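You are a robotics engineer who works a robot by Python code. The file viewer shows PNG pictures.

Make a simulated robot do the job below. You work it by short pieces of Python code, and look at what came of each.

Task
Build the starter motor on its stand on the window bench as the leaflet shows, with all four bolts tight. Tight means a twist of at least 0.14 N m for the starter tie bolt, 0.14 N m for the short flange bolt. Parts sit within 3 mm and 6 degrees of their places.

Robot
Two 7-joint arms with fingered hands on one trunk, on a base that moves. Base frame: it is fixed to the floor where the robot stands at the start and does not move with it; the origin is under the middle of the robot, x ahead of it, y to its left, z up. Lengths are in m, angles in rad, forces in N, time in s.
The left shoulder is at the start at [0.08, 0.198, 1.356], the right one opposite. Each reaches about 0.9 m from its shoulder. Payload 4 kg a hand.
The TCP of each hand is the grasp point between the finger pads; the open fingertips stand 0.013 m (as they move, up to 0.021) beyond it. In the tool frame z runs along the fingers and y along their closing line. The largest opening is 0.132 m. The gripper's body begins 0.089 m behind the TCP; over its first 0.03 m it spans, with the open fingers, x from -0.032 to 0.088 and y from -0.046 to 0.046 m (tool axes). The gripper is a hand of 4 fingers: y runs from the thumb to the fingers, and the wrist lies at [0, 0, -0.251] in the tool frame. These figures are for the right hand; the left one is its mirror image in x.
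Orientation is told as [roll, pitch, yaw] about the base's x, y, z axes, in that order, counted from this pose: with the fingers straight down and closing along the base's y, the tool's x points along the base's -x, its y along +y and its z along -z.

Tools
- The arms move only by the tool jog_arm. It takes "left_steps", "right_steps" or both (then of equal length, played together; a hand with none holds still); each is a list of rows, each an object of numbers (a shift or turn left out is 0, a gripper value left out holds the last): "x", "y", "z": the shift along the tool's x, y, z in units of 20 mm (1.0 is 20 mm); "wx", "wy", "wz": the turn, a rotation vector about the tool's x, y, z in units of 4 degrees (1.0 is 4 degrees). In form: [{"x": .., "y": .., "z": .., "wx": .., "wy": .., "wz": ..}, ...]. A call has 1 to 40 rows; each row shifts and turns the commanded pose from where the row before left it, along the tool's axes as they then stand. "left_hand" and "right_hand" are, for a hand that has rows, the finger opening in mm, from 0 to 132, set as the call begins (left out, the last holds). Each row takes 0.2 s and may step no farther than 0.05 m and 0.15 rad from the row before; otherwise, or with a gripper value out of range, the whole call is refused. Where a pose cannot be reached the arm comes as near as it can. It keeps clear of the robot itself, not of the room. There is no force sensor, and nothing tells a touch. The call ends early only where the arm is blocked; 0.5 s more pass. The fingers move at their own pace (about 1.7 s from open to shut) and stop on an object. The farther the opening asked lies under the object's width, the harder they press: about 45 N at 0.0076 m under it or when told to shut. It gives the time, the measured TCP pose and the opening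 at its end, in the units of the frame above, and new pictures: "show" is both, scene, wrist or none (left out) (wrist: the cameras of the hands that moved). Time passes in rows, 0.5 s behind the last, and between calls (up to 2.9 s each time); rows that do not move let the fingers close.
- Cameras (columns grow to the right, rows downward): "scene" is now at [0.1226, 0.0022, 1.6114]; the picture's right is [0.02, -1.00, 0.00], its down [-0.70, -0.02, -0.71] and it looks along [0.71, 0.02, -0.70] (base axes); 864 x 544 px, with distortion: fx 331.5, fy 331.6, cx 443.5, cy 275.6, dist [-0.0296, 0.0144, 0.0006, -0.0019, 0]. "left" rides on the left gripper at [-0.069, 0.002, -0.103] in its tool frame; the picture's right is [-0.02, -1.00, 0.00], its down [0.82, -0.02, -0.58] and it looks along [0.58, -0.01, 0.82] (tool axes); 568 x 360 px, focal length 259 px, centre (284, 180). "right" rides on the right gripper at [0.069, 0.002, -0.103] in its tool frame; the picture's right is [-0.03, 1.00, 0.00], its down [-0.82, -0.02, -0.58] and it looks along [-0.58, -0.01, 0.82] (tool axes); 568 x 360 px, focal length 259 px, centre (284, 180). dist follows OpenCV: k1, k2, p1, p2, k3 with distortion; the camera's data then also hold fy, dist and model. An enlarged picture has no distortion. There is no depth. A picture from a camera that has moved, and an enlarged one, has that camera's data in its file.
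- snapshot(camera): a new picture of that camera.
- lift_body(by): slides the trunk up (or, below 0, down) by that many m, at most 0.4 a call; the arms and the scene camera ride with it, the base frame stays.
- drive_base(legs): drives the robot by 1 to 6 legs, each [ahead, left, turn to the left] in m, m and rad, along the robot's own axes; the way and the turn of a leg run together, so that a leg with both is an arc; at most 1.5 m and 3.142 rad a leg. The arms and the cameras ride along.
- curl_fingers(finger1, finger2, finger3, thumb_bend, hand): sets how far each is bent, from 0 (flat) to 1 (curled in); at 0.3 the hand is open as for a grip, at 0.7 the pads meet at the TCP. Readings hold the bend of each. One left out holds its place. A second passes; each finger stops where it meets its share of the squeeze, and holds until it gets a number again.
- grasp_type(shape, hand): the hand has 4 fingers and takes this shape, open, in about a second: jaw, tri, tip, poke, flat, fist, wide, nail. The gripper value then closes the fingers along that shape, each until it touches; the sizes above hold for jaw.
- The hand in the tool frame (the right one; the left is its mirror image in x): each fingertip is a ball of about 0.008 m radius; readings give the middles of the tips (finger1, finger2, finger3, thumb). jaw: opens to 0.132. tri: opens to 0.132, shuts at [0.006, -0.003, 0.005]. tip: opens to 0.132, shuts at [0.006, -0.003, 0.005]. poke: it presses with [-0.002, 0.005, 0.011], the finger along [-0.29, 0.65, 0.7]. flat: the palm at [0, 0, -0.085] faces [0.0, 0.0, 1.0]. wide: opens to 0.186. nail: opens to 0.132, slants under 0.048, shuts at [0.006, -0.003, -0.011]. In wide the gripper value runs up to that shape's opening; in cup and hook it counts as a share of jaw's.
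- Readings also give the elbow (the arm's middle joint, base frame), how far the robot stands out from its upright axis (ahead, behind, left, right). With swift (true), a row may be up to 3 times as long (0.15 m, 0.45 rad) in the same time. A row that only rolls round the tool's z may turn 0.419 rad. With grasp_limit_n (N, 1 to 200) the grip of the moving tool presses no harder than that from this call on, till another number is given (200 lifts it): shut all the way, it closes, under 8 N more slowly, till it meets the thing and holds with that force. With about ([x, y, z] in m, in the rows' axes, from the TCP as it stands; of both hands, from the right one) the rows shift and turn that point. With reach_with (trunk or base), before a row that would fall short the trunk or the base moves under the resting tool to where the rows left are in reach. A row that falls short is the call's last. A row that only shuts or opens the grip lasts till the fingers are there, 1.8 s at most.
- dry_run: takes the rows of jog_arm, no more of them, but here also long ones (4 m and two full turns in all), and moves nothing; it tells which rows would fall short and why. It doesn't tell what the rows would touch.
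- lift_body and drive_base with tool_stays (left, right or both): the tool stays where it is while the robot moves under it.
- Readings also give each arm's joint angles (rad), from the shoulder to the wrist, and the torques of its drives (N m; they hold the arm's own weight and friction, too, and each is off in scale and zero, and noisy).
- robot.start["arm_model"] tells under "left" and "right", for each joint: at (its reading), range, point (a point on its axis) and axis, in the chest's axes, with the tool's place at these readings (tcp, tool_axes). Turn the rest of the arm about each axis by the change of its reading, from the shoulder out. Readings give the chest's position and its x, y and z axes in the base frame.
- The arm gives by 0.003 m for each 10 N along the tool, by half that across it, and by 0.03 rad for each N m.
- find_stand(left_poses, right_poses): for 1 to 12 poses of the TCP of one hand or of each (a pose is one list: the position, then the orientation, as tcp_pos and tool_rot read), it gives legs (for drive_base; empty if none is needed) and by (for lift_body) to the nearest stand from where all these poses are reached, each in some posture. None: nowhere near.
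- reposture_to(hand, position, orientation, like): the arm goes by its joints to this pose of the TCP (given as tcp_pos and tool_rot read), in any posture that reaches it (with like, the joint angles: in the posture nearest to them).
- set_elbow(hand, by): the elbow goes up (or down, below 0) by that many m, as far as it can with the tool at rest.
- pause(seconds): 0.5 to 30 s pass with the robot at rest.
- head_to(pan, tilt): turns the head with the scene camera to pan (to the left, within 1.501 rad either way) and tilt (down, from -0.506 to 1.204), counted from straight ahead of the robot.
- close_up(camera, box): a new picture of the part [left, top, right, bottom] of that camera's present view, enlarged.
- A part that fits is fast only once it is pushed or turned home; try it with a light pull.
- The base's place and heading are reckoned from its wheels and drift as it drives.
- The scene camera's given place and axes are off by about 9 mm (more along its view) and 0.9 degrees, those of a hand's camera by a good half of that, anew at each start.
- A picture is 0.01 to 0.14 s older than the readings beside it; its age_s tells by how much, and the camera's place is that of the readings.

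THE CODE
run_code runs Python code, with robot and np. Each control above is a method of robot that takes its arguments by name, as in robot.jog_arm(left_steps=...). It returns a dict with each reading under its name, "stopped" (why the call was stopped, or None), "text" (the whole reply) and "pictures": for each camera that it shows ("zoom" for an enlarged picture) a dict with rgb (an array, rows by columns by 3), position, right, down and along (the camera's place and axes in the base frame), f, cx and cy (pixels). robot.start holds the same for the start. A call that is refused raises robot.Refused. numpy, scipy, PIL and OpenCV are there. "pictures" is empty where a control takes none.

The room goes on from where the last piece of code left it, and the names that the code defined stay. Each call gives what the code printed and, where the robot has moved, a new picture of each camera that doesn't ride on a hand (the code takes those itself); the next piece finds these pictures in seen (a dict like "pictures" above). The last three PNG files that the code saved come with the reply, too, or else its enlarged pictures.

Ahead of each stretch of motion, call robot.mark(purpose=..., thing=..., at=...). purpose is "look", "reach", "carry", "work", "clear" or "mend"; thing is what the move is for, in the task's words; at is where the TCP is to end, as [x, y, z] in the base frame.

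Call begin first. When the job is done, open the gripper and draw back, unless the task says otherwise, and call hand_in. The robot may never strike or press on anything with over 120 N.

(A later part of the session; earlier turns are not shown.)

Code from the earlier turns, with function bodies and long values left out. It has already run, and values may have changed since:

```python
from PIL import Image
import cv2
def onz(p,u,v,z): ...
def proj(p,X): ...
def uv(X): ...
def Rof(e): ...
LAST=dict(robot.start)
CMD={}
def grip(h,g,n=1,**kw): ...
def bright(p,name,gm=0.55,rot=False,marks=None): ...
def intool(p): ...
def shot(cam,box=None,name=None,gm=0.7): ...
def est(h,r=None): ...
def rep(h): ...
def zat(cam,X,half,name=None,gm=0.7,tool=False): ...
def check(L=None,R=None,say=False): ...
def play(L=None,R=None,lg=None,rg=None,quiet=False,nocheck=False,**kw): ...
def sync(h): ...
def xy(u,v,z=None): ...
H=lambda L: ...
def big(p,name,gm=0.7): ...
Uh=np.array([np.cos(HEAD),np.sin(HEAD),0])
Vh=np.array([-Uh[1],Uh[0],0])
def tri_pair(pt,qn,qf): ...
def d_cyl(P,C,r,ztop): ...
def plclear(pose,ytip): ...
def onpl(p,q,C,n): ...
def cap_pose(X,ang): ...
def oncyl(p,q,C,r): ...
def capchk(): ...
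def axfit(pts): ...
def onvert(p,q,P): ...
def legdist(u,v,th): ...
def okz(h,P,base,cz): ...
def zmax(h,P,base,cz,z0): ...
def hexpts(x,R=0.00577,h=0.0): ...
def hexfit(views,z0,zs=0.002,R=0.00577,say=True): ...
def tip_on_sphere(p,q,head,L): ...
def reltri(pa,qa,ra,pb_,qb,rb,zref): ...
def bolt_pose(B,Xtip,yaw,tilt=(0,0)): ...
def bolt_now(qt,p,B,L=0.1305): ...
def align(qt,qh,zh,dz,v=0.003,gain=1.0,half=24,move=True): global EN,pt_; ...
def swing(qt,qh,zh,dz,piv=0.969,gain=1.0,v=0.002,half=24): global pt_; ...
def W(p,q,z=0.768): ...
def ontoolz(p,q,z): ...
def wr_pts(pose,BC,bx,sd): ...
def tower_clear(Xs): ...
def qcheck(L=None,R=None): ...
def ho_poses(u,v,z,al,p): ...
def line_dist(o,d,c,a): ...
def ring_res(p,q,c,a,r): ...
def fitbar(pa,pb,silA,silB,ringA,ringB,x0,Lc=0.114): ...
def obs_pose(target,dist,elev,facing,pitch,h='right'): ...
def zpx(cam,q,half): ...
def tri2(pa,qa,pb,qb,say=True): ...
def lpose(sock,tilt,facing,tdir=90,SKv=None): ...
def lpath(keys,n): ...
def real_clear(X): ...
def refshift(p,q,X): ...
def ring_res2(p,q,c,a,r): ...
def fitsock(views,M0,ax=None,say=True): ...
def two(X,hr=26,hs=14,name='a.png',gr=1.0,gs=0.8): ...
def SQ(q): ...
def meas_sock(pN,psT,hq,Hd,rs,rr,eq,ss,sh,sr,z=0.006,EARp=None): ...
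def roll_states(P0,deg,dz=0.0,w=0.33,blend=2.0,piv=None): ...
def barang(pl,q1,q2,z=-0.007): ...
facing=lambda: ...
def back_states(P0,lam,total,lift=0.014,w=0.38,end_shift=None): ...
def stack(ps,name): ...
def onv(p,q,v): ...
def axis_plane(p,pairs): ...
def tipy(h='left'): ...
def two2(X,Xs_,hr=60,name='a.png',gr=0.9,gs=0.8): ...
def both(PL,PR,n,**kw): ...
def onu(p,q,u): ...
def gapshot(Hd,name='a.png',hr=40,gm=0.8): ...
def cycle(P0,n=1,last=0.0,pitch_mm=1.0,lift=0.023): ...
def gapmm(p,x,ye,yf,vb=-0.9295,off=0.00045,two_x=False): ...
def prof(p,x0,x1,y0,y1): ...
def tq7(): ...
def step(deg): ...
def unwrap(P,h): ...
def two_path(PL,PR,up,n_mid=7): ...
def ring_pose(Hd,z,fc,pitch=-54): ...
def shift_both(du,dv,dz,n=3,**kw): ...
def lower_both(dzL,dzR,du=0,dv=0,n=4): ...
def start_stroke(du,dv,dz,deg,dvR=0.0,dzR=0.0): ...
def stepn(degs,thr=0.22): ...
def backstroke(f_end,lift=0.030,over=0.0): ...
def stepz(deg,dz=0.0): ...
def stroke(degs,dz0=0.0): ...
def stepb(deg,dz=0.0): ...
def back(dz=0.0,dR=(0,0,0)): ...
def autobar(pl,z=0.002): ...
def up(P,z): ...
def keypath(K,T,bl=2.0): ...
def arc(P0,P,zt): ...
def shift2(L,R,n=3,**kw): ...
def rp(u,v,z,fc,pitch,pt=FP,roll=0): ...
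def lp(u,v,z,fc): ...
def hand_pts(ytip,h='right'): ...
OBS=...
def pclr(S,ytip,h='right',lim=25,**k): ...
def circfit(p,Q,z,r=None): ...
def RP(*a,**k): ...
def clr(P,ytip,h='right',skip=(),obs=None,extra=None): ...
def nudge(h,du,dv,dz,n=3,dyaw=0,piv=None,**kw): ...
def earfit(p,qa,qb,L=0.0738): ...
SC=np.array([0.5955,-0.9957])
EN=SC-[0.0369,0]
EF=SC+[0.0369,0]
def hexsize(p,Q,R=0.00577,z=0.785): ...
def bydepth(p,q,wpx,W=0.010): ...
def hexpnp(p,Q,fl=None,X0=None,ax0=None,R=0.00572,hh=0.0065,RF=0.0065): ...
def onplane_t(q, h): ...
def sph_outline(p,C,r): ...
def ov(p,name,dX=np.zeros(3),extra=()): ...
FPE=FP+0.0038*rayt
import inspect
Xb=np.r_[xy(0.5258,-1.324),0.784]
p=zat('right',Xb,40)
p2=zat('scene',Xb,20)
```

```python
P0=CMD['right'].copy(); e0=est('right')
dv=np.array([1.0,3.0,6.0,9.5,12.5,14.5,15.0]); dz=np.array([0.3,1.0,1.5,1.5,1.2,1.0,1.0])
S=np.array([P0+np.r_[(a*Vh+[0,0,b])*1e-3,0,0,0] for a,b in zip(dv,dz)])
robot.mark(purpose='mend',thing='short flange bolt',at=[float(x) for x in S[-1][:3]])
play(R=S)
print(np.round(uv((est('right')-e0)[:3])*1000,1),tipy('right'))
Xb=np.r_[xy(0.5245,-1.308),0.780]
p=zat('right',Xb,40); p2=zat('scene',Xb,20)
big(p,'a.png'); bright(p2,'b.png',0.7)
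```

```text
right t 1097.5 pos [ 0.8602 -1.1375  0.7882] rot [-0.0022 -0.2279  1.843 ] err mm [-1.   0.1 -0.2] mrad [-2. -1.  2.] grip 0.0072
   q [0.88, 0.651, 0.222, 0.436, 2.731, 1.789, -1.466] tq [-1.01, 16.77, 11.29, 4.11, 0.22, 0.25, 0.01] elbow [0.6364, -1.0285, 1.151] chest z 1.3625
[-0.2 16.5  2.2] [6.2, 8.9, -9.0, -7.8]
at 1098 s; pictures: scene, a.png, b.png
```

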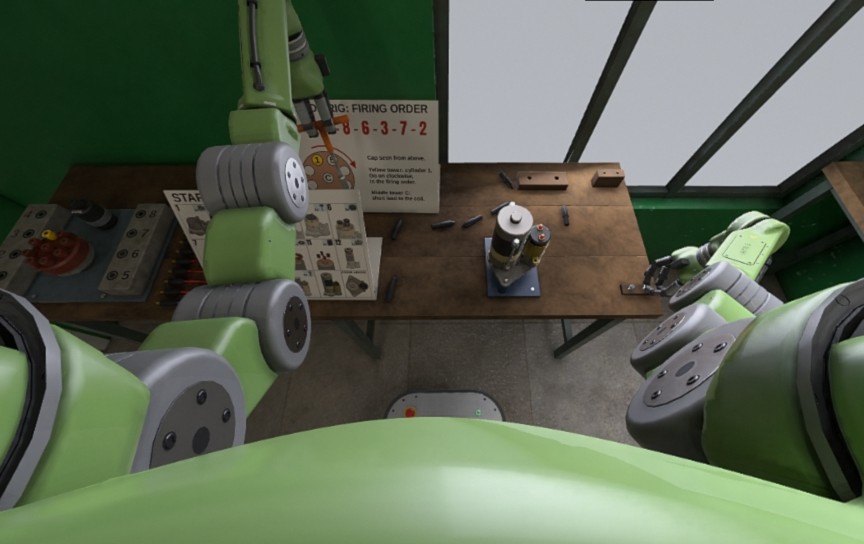

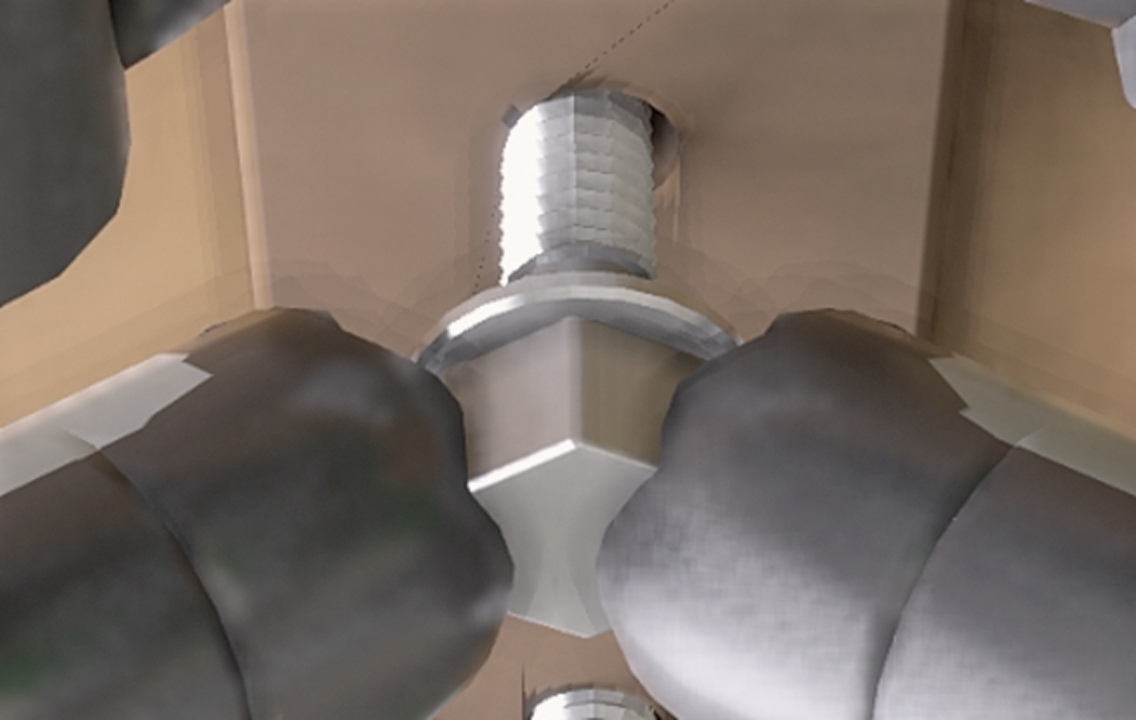

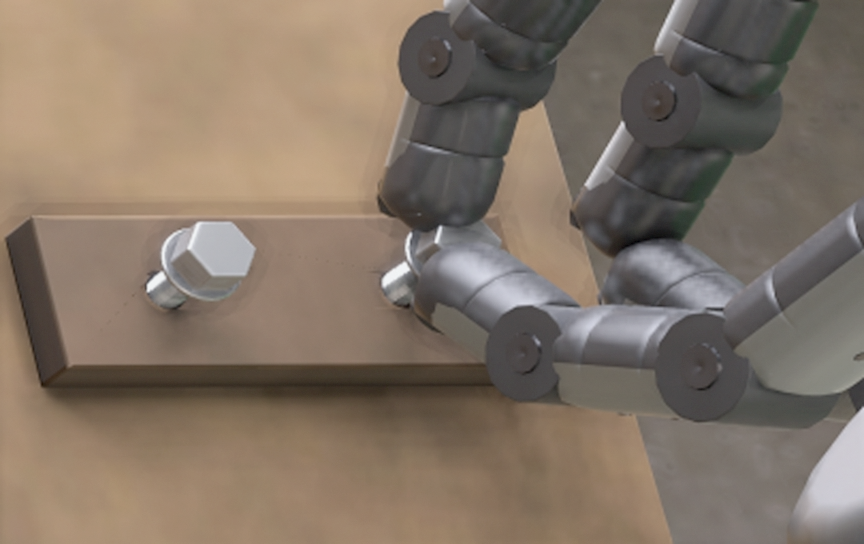

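```python
e=est('right'); B=e[:3]+Rof(e[3:])@FPE
print('ball',uv(B), LAST['right_fingertips'])
p2=zat('scene',Xb,11); bright(p2,'b.png',0.7)
p=zat('right',Xb,26); big(p,'a.png')
for nm,X in [('ball',B),('top',np.r_[xy(0.524,-1.3076),0.7847]),('hole',np.r_[xy(0.524,-1.3076),0.7657])]:
    print(nm,np.round(2*np.array(proj(p,X))),np.round(proj(p2,X)))
```

```text
ball [ 0.5249 -1.3044  0.7851] [[0.0183, 0.0062, 0.0024], [-0.0182, 0.0089, 0.004], [-0.0177, -0.009, 0.0037], [0.0182, -0.0078, 0.003]]
ball [549. 617.] [419. 260.]
top [586. 520.] [439. 266.]
hole [577. -50.] [376. 307.]
at 1098 s; pictures: b.png, a.png
```

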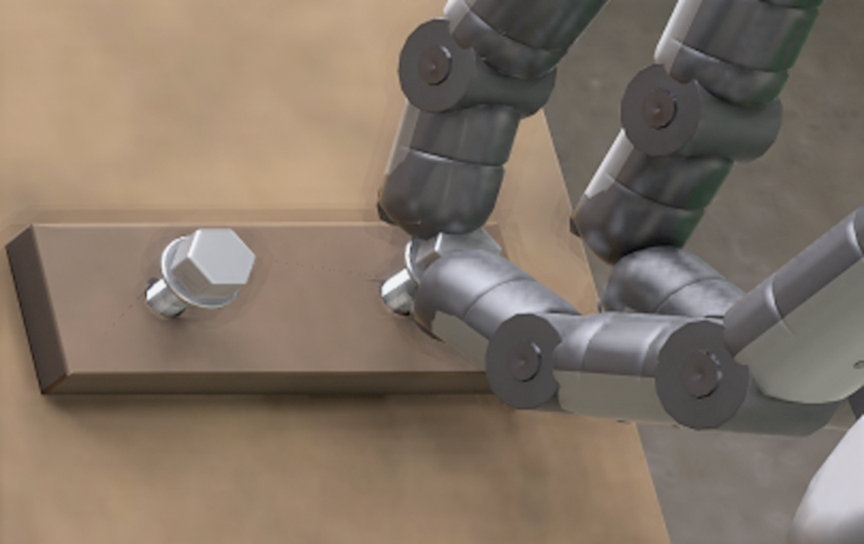

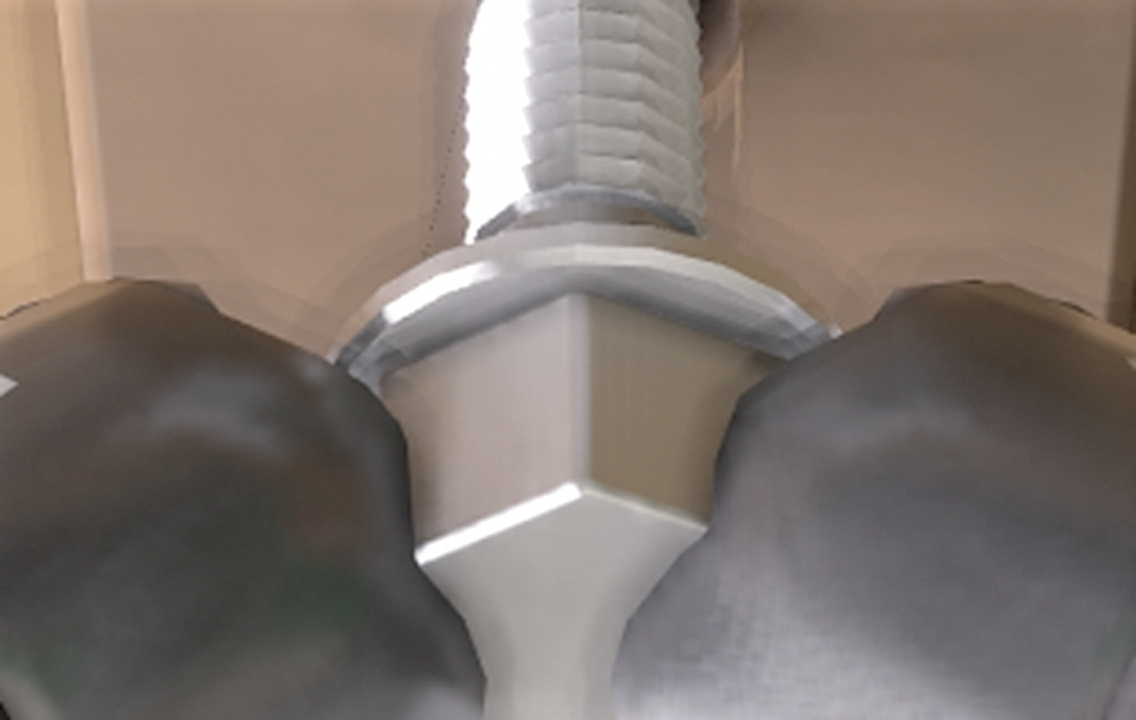

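```python
P0=CMD['right'].copy(); e0=est('right')
P1=P0+np.r_[(-2.0*Vh+[0,0,-2.5])*1e-3,0,0,0]
robot.mark(purpose='mend',thing='short flange bolt',at=[float(x) for x in P1[:3]])
S=np.array([P0,P0,P0,P0+0.3*(P1-P0),P0+0.75*(P1-P0),P1])
play(R=S,rg=20)
print(np.round(uv((est('right')-e0)[:3])*1000,1),tipy('right'))
e=est('right'); B=e[:3]+Rof(e[3:])@FPE; print(uv(B))
p=zat('right',B,40); p2=zat('scene',Xb,20)
big(p,'a.png'); bright(p2,'b.png',0.7)
```

```text
right t 1100.0 pos [ 0.8614 -1.1386  0.7841] rot [-0.0024 -0.2286  1.8437] err mm [-0.3  1.  -1.8] mrad [-2. -2.  2.] grip 0.0188
   q [0.881, 0.695, 0.173, 0.412, 2.749, 1.752, -1.456] tq [-1.23, 15.36, 11.96, 4.81, 0.21, 0.26, 0.03] elbow [0.6413, -1.0288, 1.1531] chest z 1.3625
[ 0.9 -1.4 -4.1] [17.7, 18.0, -17.5, -18.4]
[ 0.5258 -1.3058  0.781 ]
at 1100 s; pictures: scene, a.png, b.png
```

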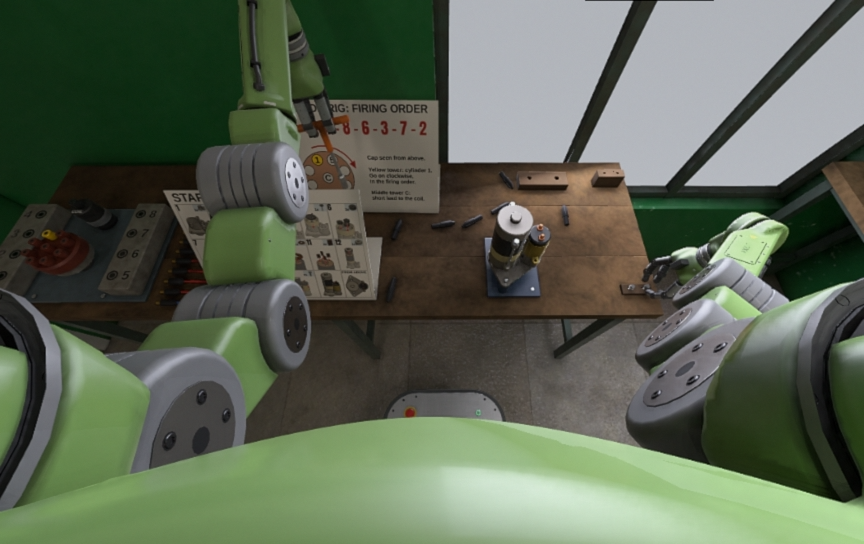

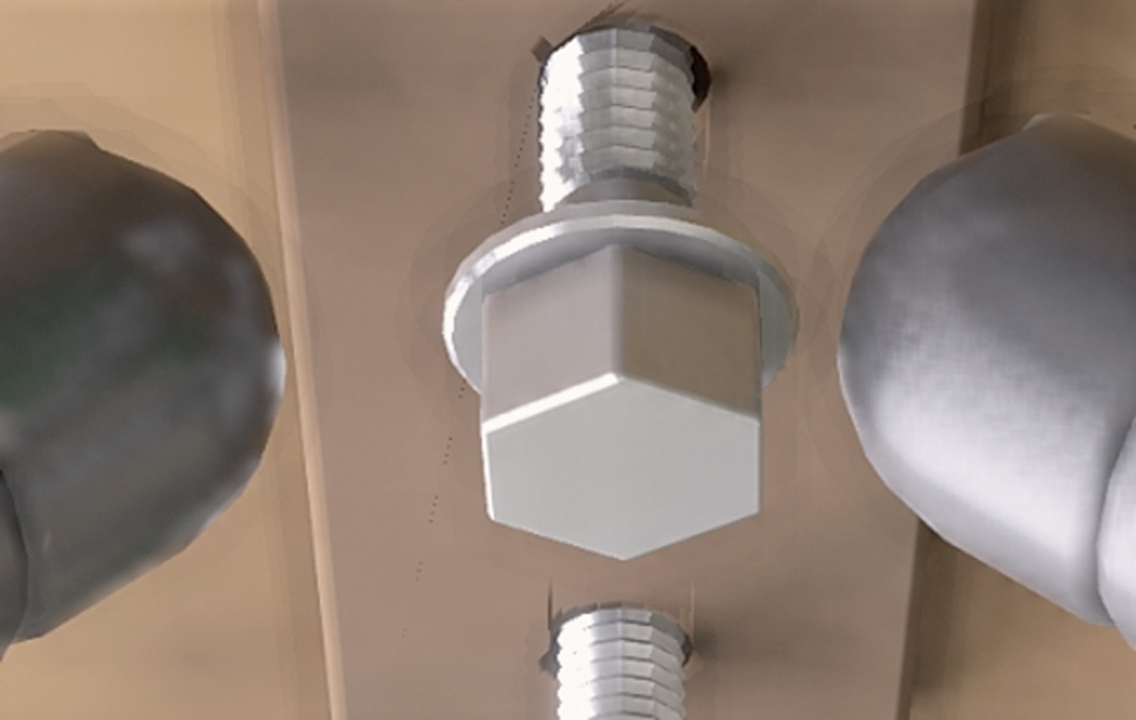

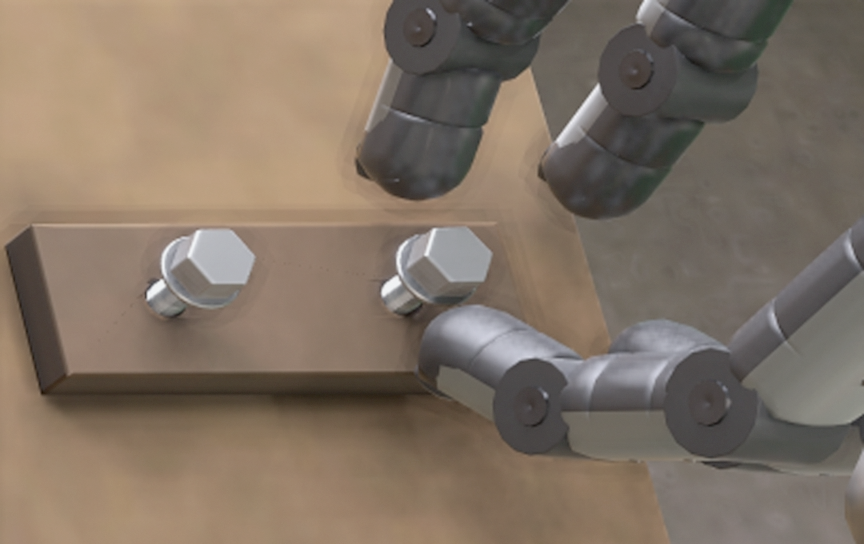

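```python
nudge('right',-1.6,0.3,0.9,n=3)
e=est('right'); B=e[:3]+Rof(e[3:])@FPE; print(uv(B))
p=zat('right',B,40); p2=zat('scene',Xb,20)
big(p,'a.png'); bright(p2,'b.png',0.7)
```

```text
moved [-1.7 -0.   1.1] off [-0.3  0.6 -1.6 -2.6 -1.4  2.6] [17.7, 18.0, -17.5, -18.4]
[ 0.5241 -1.3058  0.7821]
at 1101 s; pictures: scene, a.png, b.png
```

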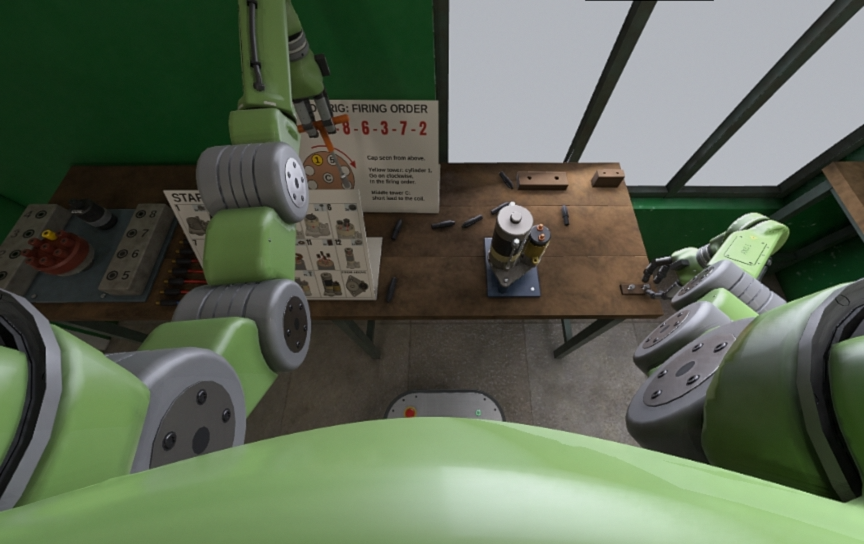

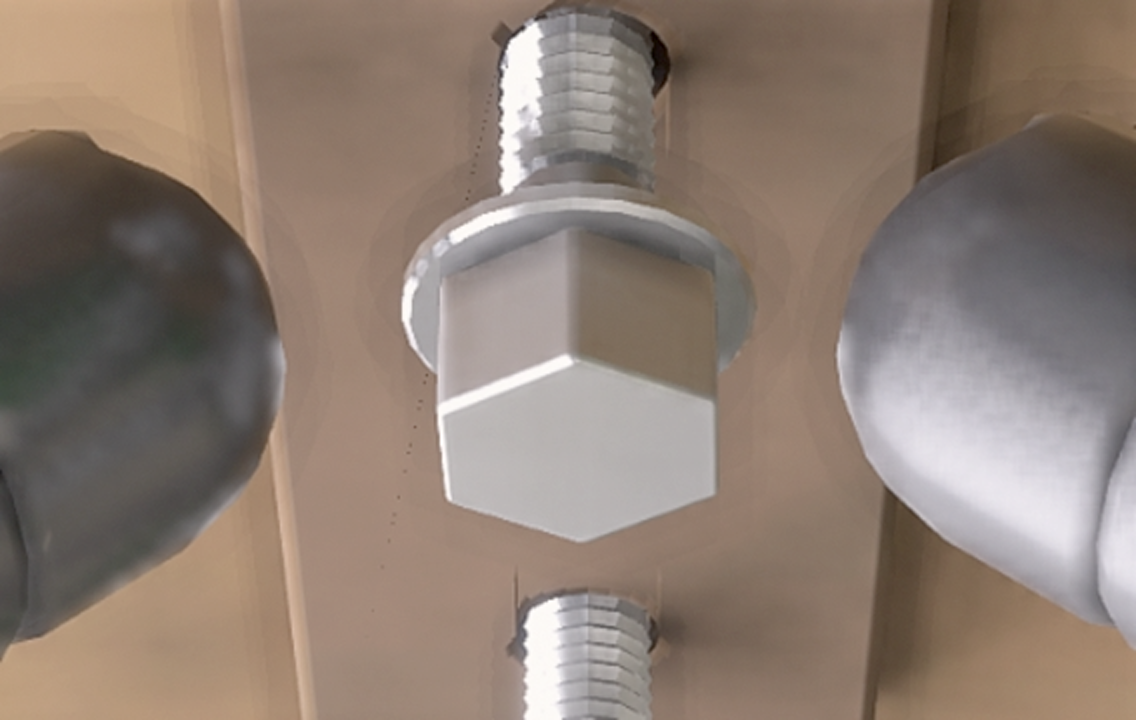

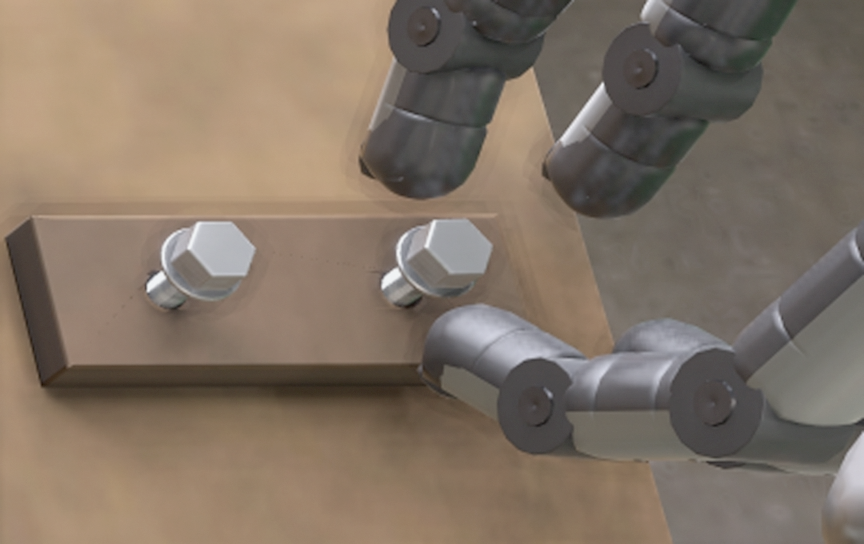

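```python
P1=CMD['right']+np.r_[(-0.3*Uh+[0,0,0.9])*1e-3,0,0,0]; e0=est('right')
play(R=np.array([P1]*6),rg=3,grasp_limit_n=6)
print(np.round(uv((est('right')-e0)[:3])*1000,1),tipy('right'))
e=est('right'); B=e[:3]+Rof(e[3:])@FPE; print(uv(B))
p=zat('right',B,40); p2=zat('scene',Xb,20)
big(p,'a.png'); bright(p2,'b.png',0.7)
```

```text
right t 1103.2 pos [ 0.8588 -1.1391  0.7855] rot [-0.0022 -0.2295  1.8432] err mm [-1.   0.7 -2.3] mrad [-2. -3.  2.] grip 0.0062
   q [0.885, 0.67, 0.199, 0.424, 2.74, 1.772, -1.466] tq [-0.78, 15.75, 11.44, 4.27, 0.21, 0.28, 0.03] elbow [0.6401, -1.0305, 1.1478] chest z 1.3625
[-1.   0.3  0.2] [7.2, 10.2, -11.5, -6.9]
[ 0.5231 -1.3055  0.7823]
at 1103 s; pictures: scene, a.png, b.png
```

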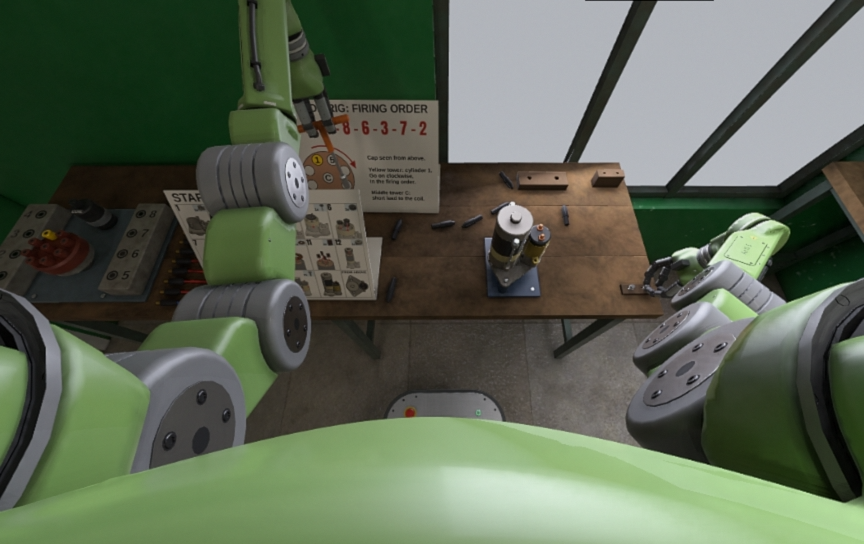

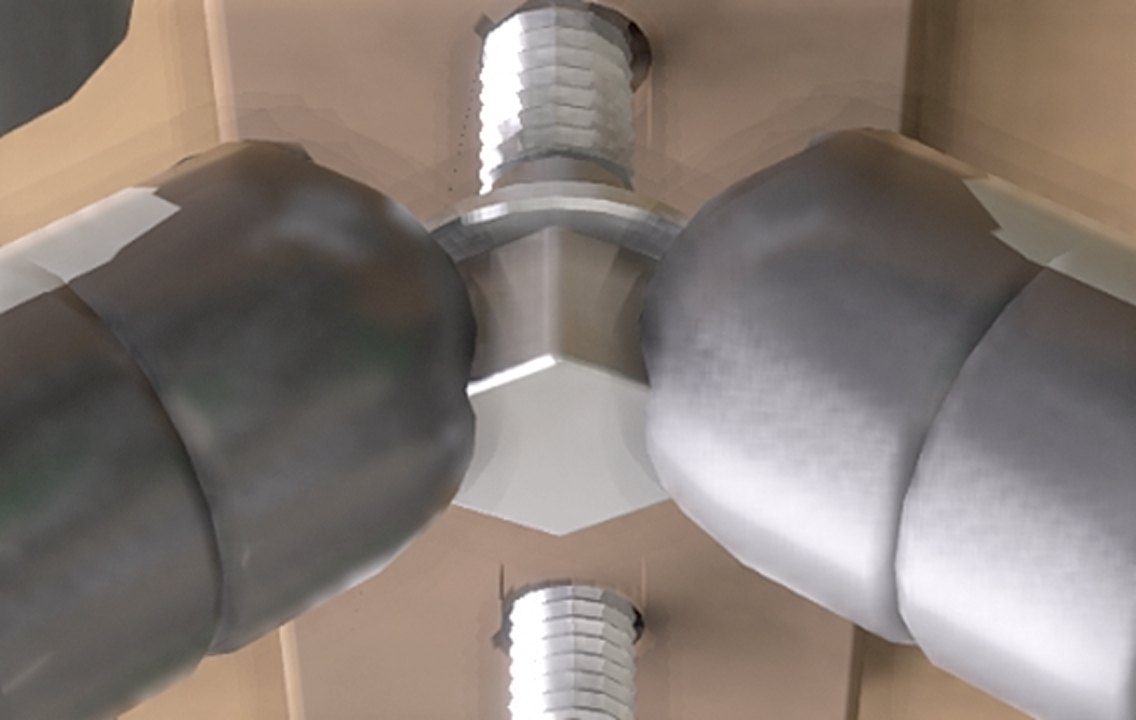

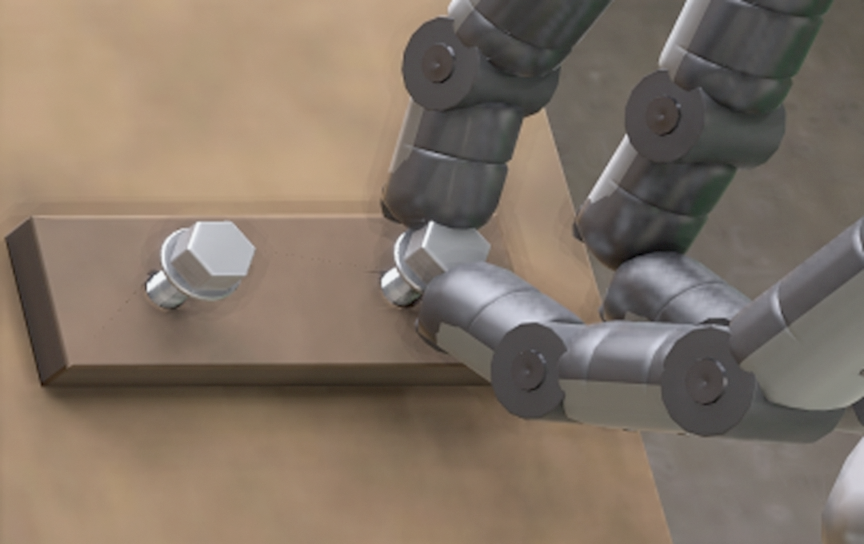

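```python
pA=p; eA=est('right')
P0=CMD['right'].copy()
S=up(P0,[0.001,0.004,0.009,0.016,0.022,0.025])
robot.mark(purpose='carry',thing='short flange bolt',at=[float(x) for x in S[-1][:3]])
play(R=S)
print(tipy('right'))
e=est('right'); B=e[:3]+Rof(e[3:])@FPE; print(uv(B))
p=zat('right',B-[0,0,0.005],40); p2=zat('scene',B-[0,0,0.01],20)
big(p,'a.png'); bright(p2,'b.png',0.7)
```

```text
right t 1105.0 pos [ 0.8601 -1.1391  0.8109] rot [-0.0032 -0.2275  1.8447] err mm [ 0.3  0.7 -1.9] mrad [-3. -1.  3.] grip 0.006
   q [0.883, 0.572, 0.339, 0.482, 2.676, 1.904, -1.515] tq [-0.78, 16.53, 11.53, 4.57, 0.31, 0.2, 0.02] elbow [0.6304, -1.0239, 1.1477] chest z 1.3625
[7.2, 10.2, -11.5, -6.9]
[ 0.5244 -1.3058  0.8077]
at 1105 s; pictures: scene, a.png, b.png
```

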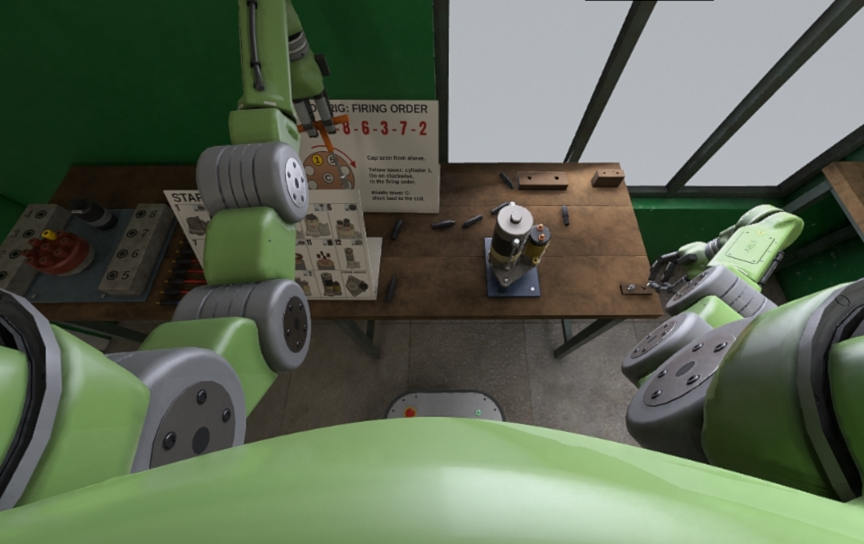

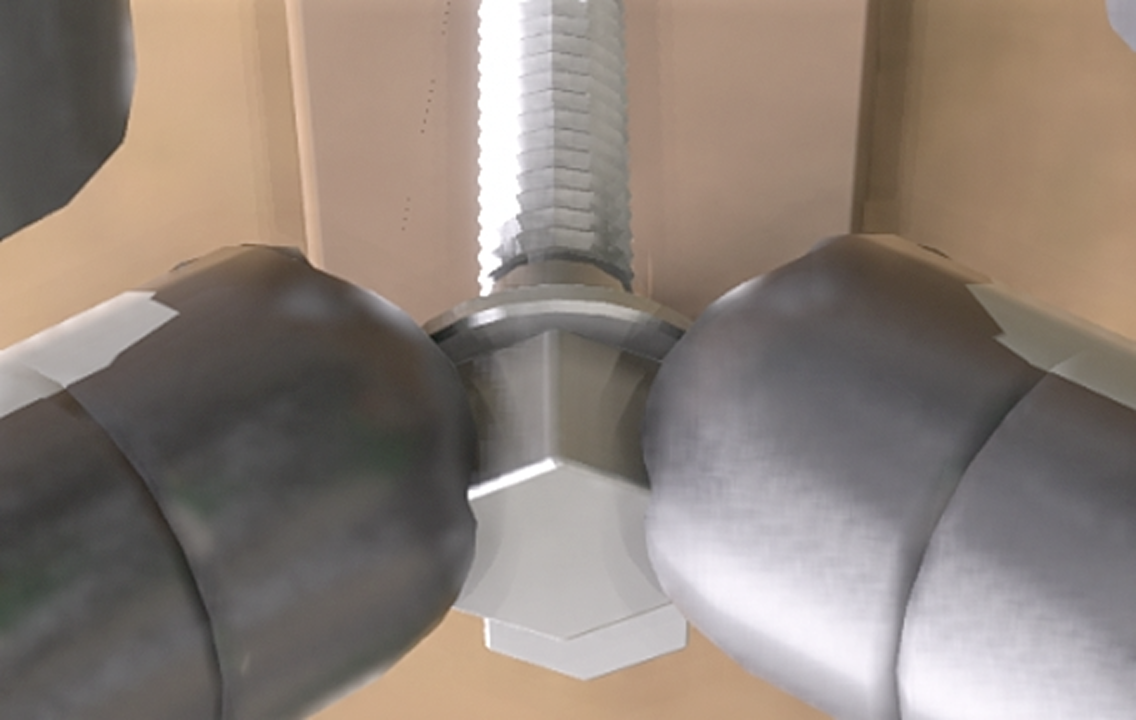

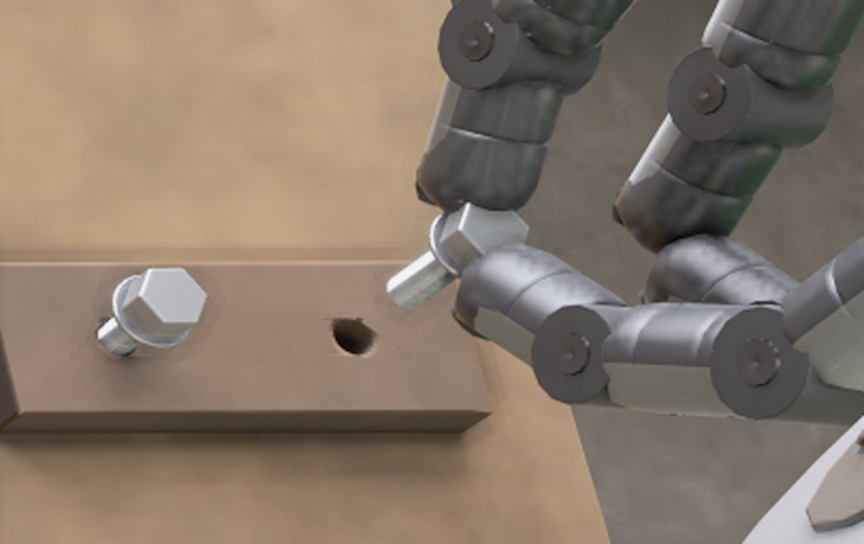

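```python
TOPt=bydepth(p,(562,548),275); print('top in tool',TOPt)
e=est('right'); dn=Rof(e[3:]).T@np.array([0,0,-1.]); TIPt=TOPt+0.0255*dn; print(dn,TIPt, 'top w',uv(e[:3]+Rof(e[3:])@TOPt))
p=zat('right',TOPt+0.012*dn,45,tool=True); big(p,'a.png')
pt=intool(p)
print(2*np.array(proj(pt,TOPt)),2*np.array(proj(pt,TIPt)), 2*np.array(proj(pt,TIPt+0.003*np.cross([0,1,0],dn))))
print(OBS); print(SC,EN,EF)
```

```text
top in tool [-0.0216 -0.0004  0.0047]
[0.2256 0.0031 0.9742] [-0.0159 -0.0003  0.0295] top w [ 0.5247 -1.3054  0.8112]
[574.8906 583.459 ] [571.847  139.8923] [570.6154  93.3465]
{'tower': (0.597, -0.9255, 0.0395, 0.76, 0.989), 'knob': (0.597, -0.9255, 0.013, 0.76, 1.004), 'tieN': (0.5485, -0.9255, 0.0035, 0.76, 0.98), 'tieF': (0.6457, -0.9255, 0.0035, 0.76, 0.98), 'earN': (0.5485, -0.9255, 0.008, 0.955, 0.98), 'earF': (0.6457, -0.9255, 0.008, 0.955, 0.98), 'sol': (np.float64(0.5955), np.float64(-0.9957), 0.0272, 0.76, 0.919), 'solcap': (np.float64(0.5955), np.float64(-0.9957), 0.025, 0.76, 0.932), 't1': (np.float64(0.5830000000000001), np.float64(-0.9957), 0.004, 0.9, 0.948), 't2': (np.float64(0.608), np.float64(-0.9957), 0.004, 0.9, 0.948), 'n1': (np.float64(0.5830000000000001), np.float64(-0.9957), 0.007, 0.9, 0.937), 'n2': (np.float64(0.608), np.float64(-0.9957), 0.007, 0.9, 0.937), 'eN': (np.float64(0.5586), np.float64(-0.9957), 0.0075, 0.84, 0.869), 'eF': (np.float64(0.6324000000000001), np.float64(-0.9957), 0.0075, 0.84, 0.869)}
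[ 0.5955 -0.9957] [ 0.5586 -0.9957] [ 0.6324 -0.9957]
at 1105 s; pictures: a.png
```

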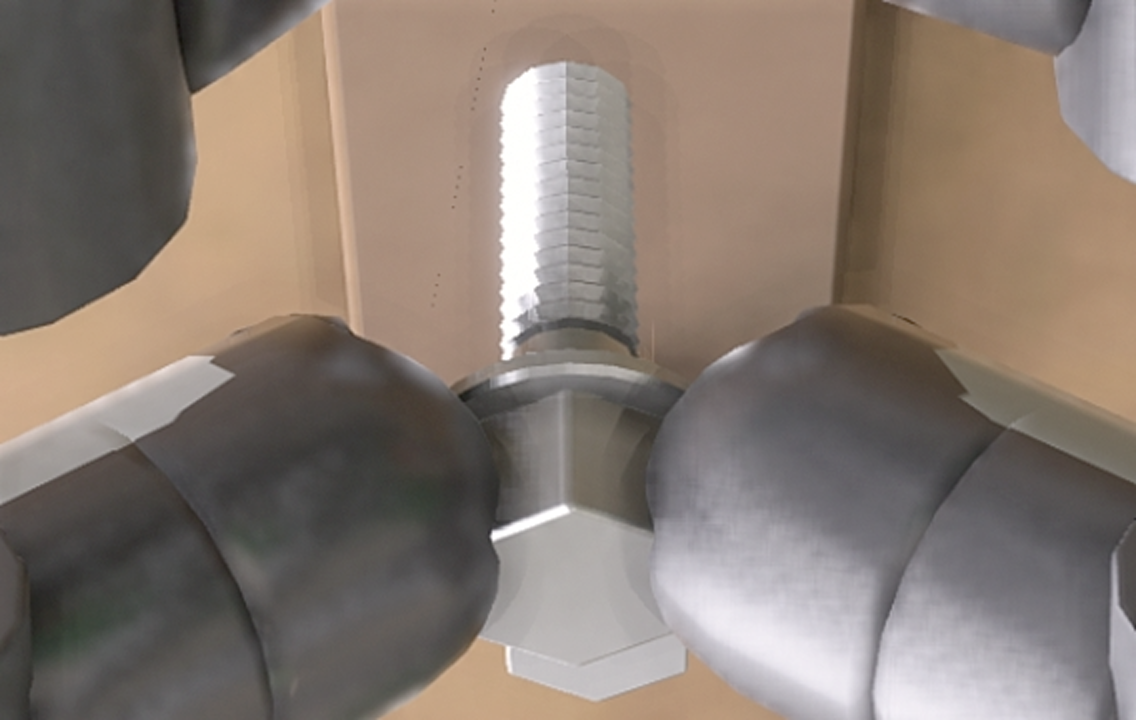

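```python
Tw=e[:3]+Rof(e[3:])@TOPt
p2=zat('scene',Tw-[0,0,0.012],20)
im=(255*(p2['rgb']/255.)**0.7).astype(np.uint8)
c=im[160:360,330:580]; Image.fromarray(cv2.resize(c,None,fx=4,fy=4,interpolation=cv2.INTER_CUBIC)).save('b.png')
f=lambda X:np.round((np.array(proj(p2,X))-[330,160])*4)
print(f(Tw),f(Tw-[0,0,0.0065]),f(Tw-[0,0,0.0255]),f(Tw+0.005*Vh),f(Tw+0.005*Uh))
```

```text
[547. 319.] [456. 380.] [196. 554.] [425. 320.] [515. 207.]
at 1105 s; pictures: b.png
```

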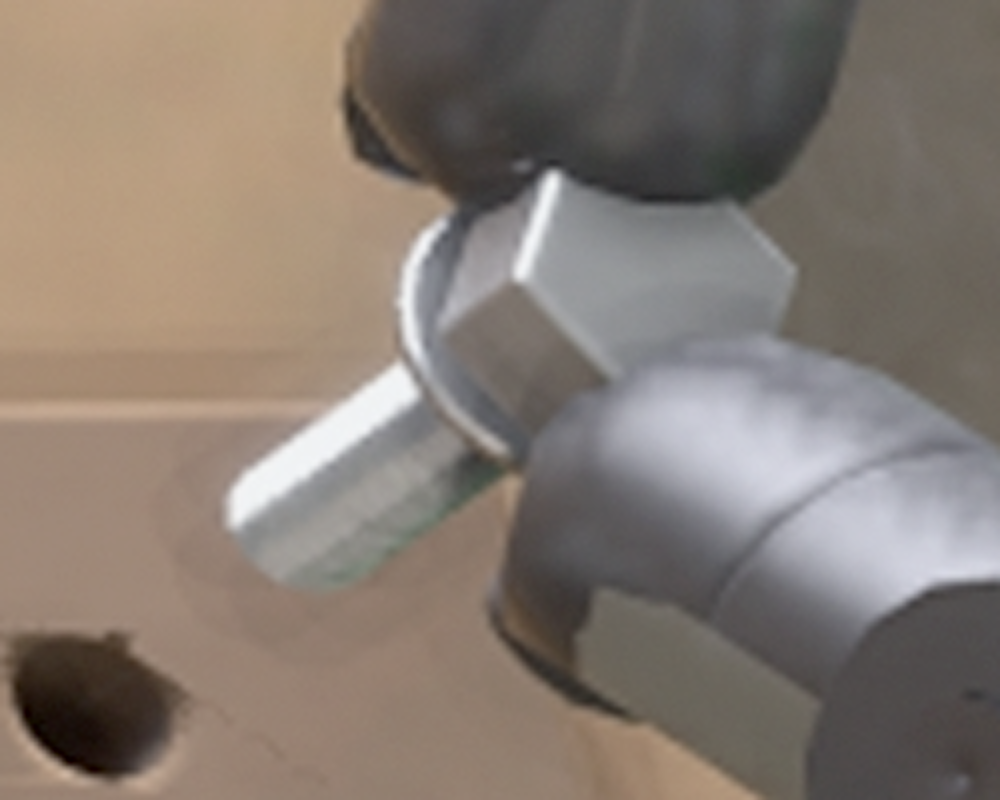

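```python
a=np.radians(14.7); DNt=np.array([np.sin(a),0.0,np.cos(a)]); BL=0.027; TIPt=TOPt+BL*DNt
def bp(u,v,z,fc,pitch=-14.7): return rp(u,v,z,fc,pitch,pt=TIPt)
K=[CMD['right'],bp(0.54,-1.285,0.835,98),bp(0.60,-1.19,0.885,132),bp(0.652,-1.07,0.895,168),bp(0.650,-1.010,0.885,175),bp(0.636,-0.9960,0.878,175)]
S=keypath(K,[0,2.2,6.5,11,13.5,16],2.0)
print(len(S),np.round(np.linalg.norm(np.diff(np.vstack([CMD['right'],S])[:,:3],axis=0),axis=1)*1000),np.round(np.diff(S[:,5]),3))
ex=(np.array([TOPt+t*BL*DNt for t in np.linspace(0.2,1,5)]),np.array([0.0065,0.003,0.003,0.003,0.001]))
print(pclr(S,0.011,extra=ex)); print(check(L=np.array([CMD['left']]*len(S)),R=S,say=True))
print(clr(bp(0.6324,-0.9957,0.864,175),0.011),clr(bp(0.6324,-0.9957,0.864,175),0.016))
```

```text
18 [ 7. 19. 25. 28. 31. 31. 31. 31. 32. 32. 32. 30. 26. 24. 16.  9.  6.  2.] [0.047 0.076 0.111 0.137 0.138 0.138 0.139 0.14  0.14  0.14  0.116 0.073 0.045 0.024 0.003 0.    0.   ]
{'sol': (6.8, 17), 'solcap': (9.0, 17), 'eF': (8.0, 17), 'tower': (13.4, 17), 'tieF': (16.3, 17), 'earF': (12.9, 17), 't2': (17.5, 17), 'n2': (14.5, 17)}
every row is in reach
left fingertips at the last pose, as now bent (base frame): [[0.853, -0.297, 1.095], [0.871, -0.328, 1.095], [0.887, -0.319, 1.095], [0.869, -0.288, 1.095]]
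right fingertips at the last pose, as now bent (base frame): [[0.918, -0.789, 0.895], [0.884, -0.8, 0.902], [0.88, -0.779, 0.903], [0.915, -0.777, 0.894]]
True
{'tower': np.float64(10.1), 'knob': np.float64(36.6), 'tieN': np.float64(89.6), 'tieF': np.float64(15.3), 'earN': np.float64(88.9), 'earF': np.float64(15.9), 'sol': np.float64(4.8), 'solcap': np.float64(7.0), 't1': np.float64(41.2), 't2': np.float64(18.2), 'n1': np.float64(38.2), 'n2': np.float64(15.5), 'eN': np.float64(63.6), 'eF': np.float64(11.6), 'bench': np.float64(110.4)} {'tower': np.float64(9.1), 'knob': np.float64(35.6), 'tieN': np.float64(88.1), 'tieF': np.float64(12.7), 'earN': np.float64(88.4), 'earF': np.float64(14.3), 'sol': np.float64(6.1), 'solcap': np.float64(8.3), 't1': np.float64(42.0), 't2': np.float64(20.1), 'n1': np.float64(39.1), 'n2': np.float64(17.3), 'eN': np.float64(64.1), 'eF': np.float64(13.4), 'bench': np.float64(110.4)}
at 1105 s; pictures: scene
```

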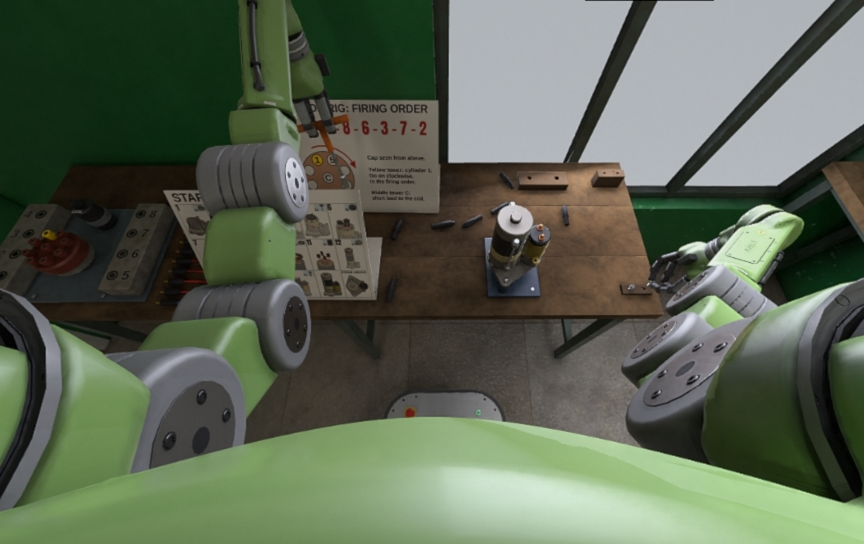

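```python
robot.mark(purpose='carry',thing='short flange bolt',at=[float(x) for x in S[-1][:3]])
play(L=np.array([CMD['left']]),R=S)
print(tipy('right'))
e=est('right'); T=e[:3]+Rof(e[3:])@TIPt; print(uv(T))
p=zat('right',T,60); big(p,'a.png')
p1=shot('right'); big(p1,'c.png')
print(2*np.array(proj(p,T)),2*np.array(proj(p,np.r_[xy(*EF),0.869])))
```

```text
left t 1109.6 pos [ 0.869  -0.3048  1.1003] rot [0.0027 0.0024 2.0969] err mm [-0.  -0.2 -0.4] mrad [ 0. -0. -0.] grip 0.0028
   q [0.079, 0.726, 0.833, 0.421, 1.073, -2.608, -1.89] tq [0.41, 19.31, 14.31, 6.67, 0.05, 0.04, 0.02] elbow [0.5907, -0.4058, 1.2639] chest z 1.3565
right t 1109.6 pos [ 0.8979 -0.786   0.9017] rot [ 0.0029 -0.2534 -2.9561] err mm [-2.9  0.1 -2.3] mrad [3. 3. 2.] grip 0.006
   q [0.068, 0.375, 0.852, 0.36, 2.285, 2.327, -2.414] tq [-0.62, 15.11, 12.49, 5.24, 0.17, 0.11, 0.04] elbow [0.6587, -0.837, 1.1778] chest z 1.3565
[7.2, 10.2, -11.5, -6.9]
[ 0.6333 -0.9952  0.8756]
[569.0683 362.9397] [576.5622 296.4594]
at 1110 s; pictures: scene, a.png, c.png
```

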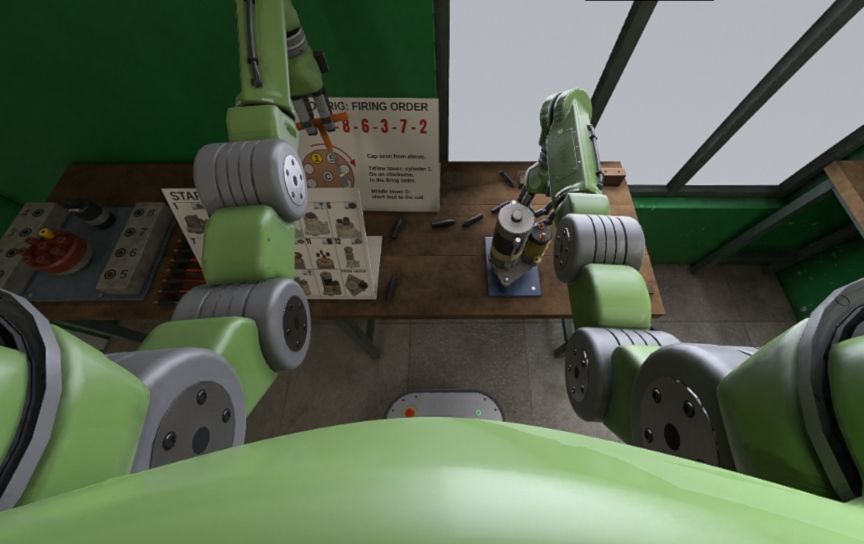

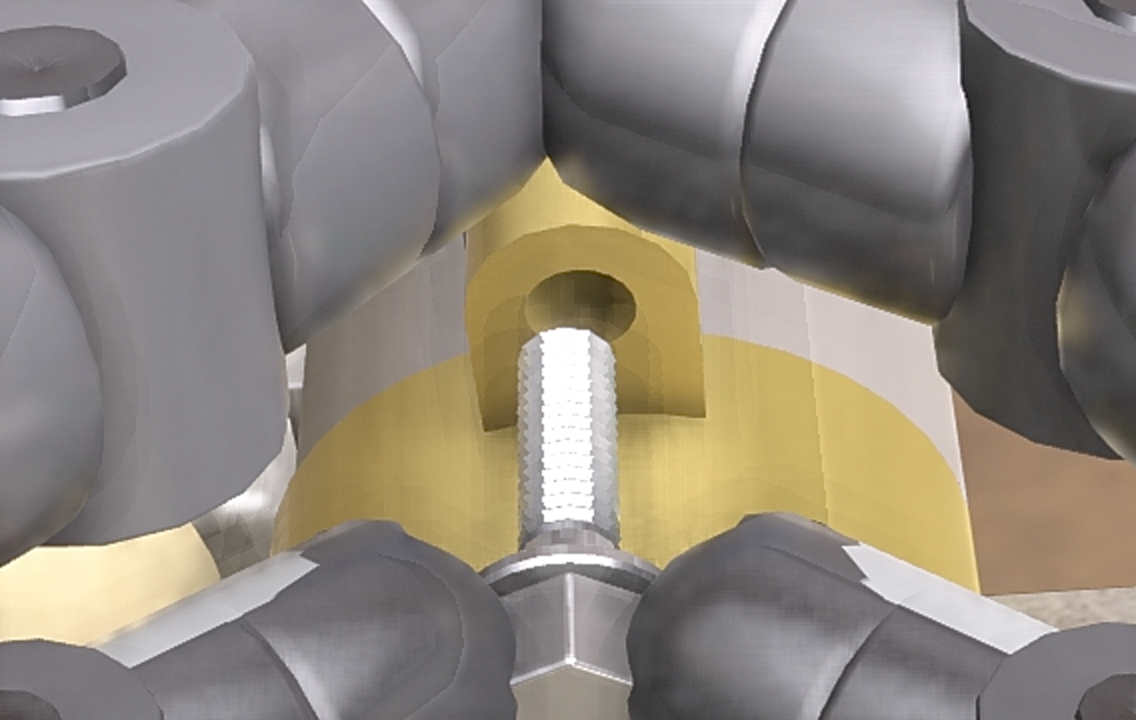

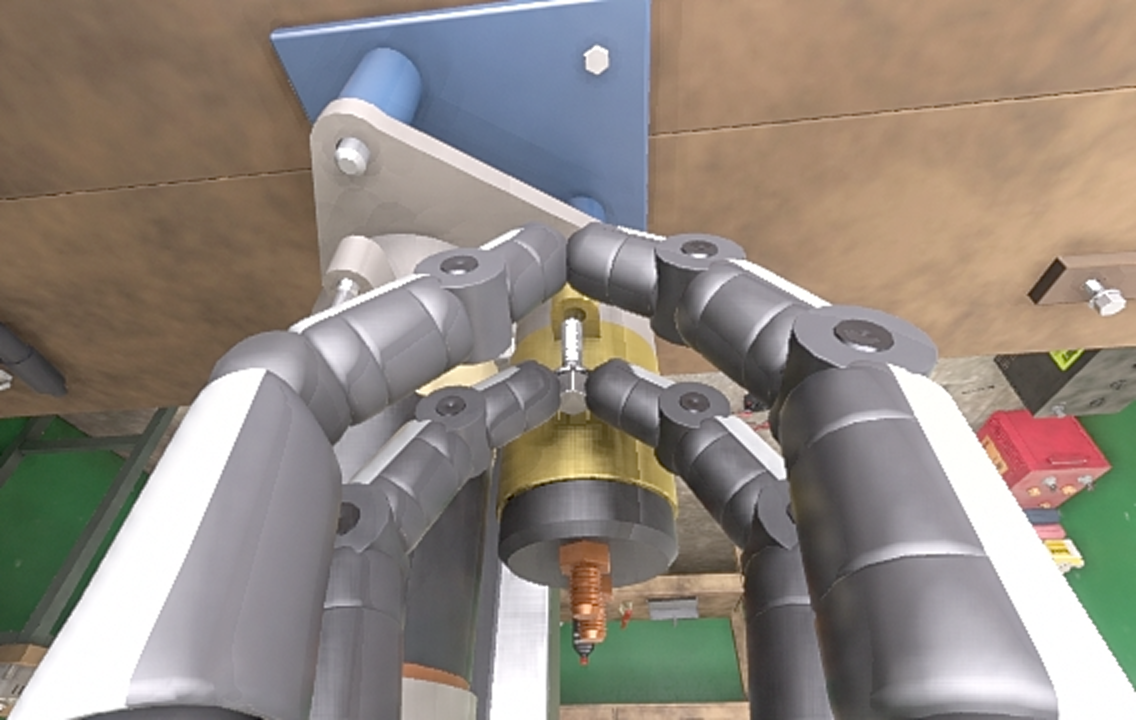

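```python
for z in (0.868,0.869,0.870,0.871,0.872): print(uv(onz(p,*H([(581,307)])[0],z)))
pz=zat('right',np.r_[xy(0.61,-0.9957),0.90],130); big(pz,'a.png')
pz2=zat('right',T,30); big(pz2,'b.png')
```

```text
[ 0.6305 -0.9958  0.868 ]
[ 0.6315 -0.9959  0.869 ]
[ 0.6325 -0.9959  0.87  ]
[ 0.6335 -0.996   0.871 ]
[ 0.6345 -0.9961  0.872 ]
at 1110 s; pictures: a.png, b.png
```

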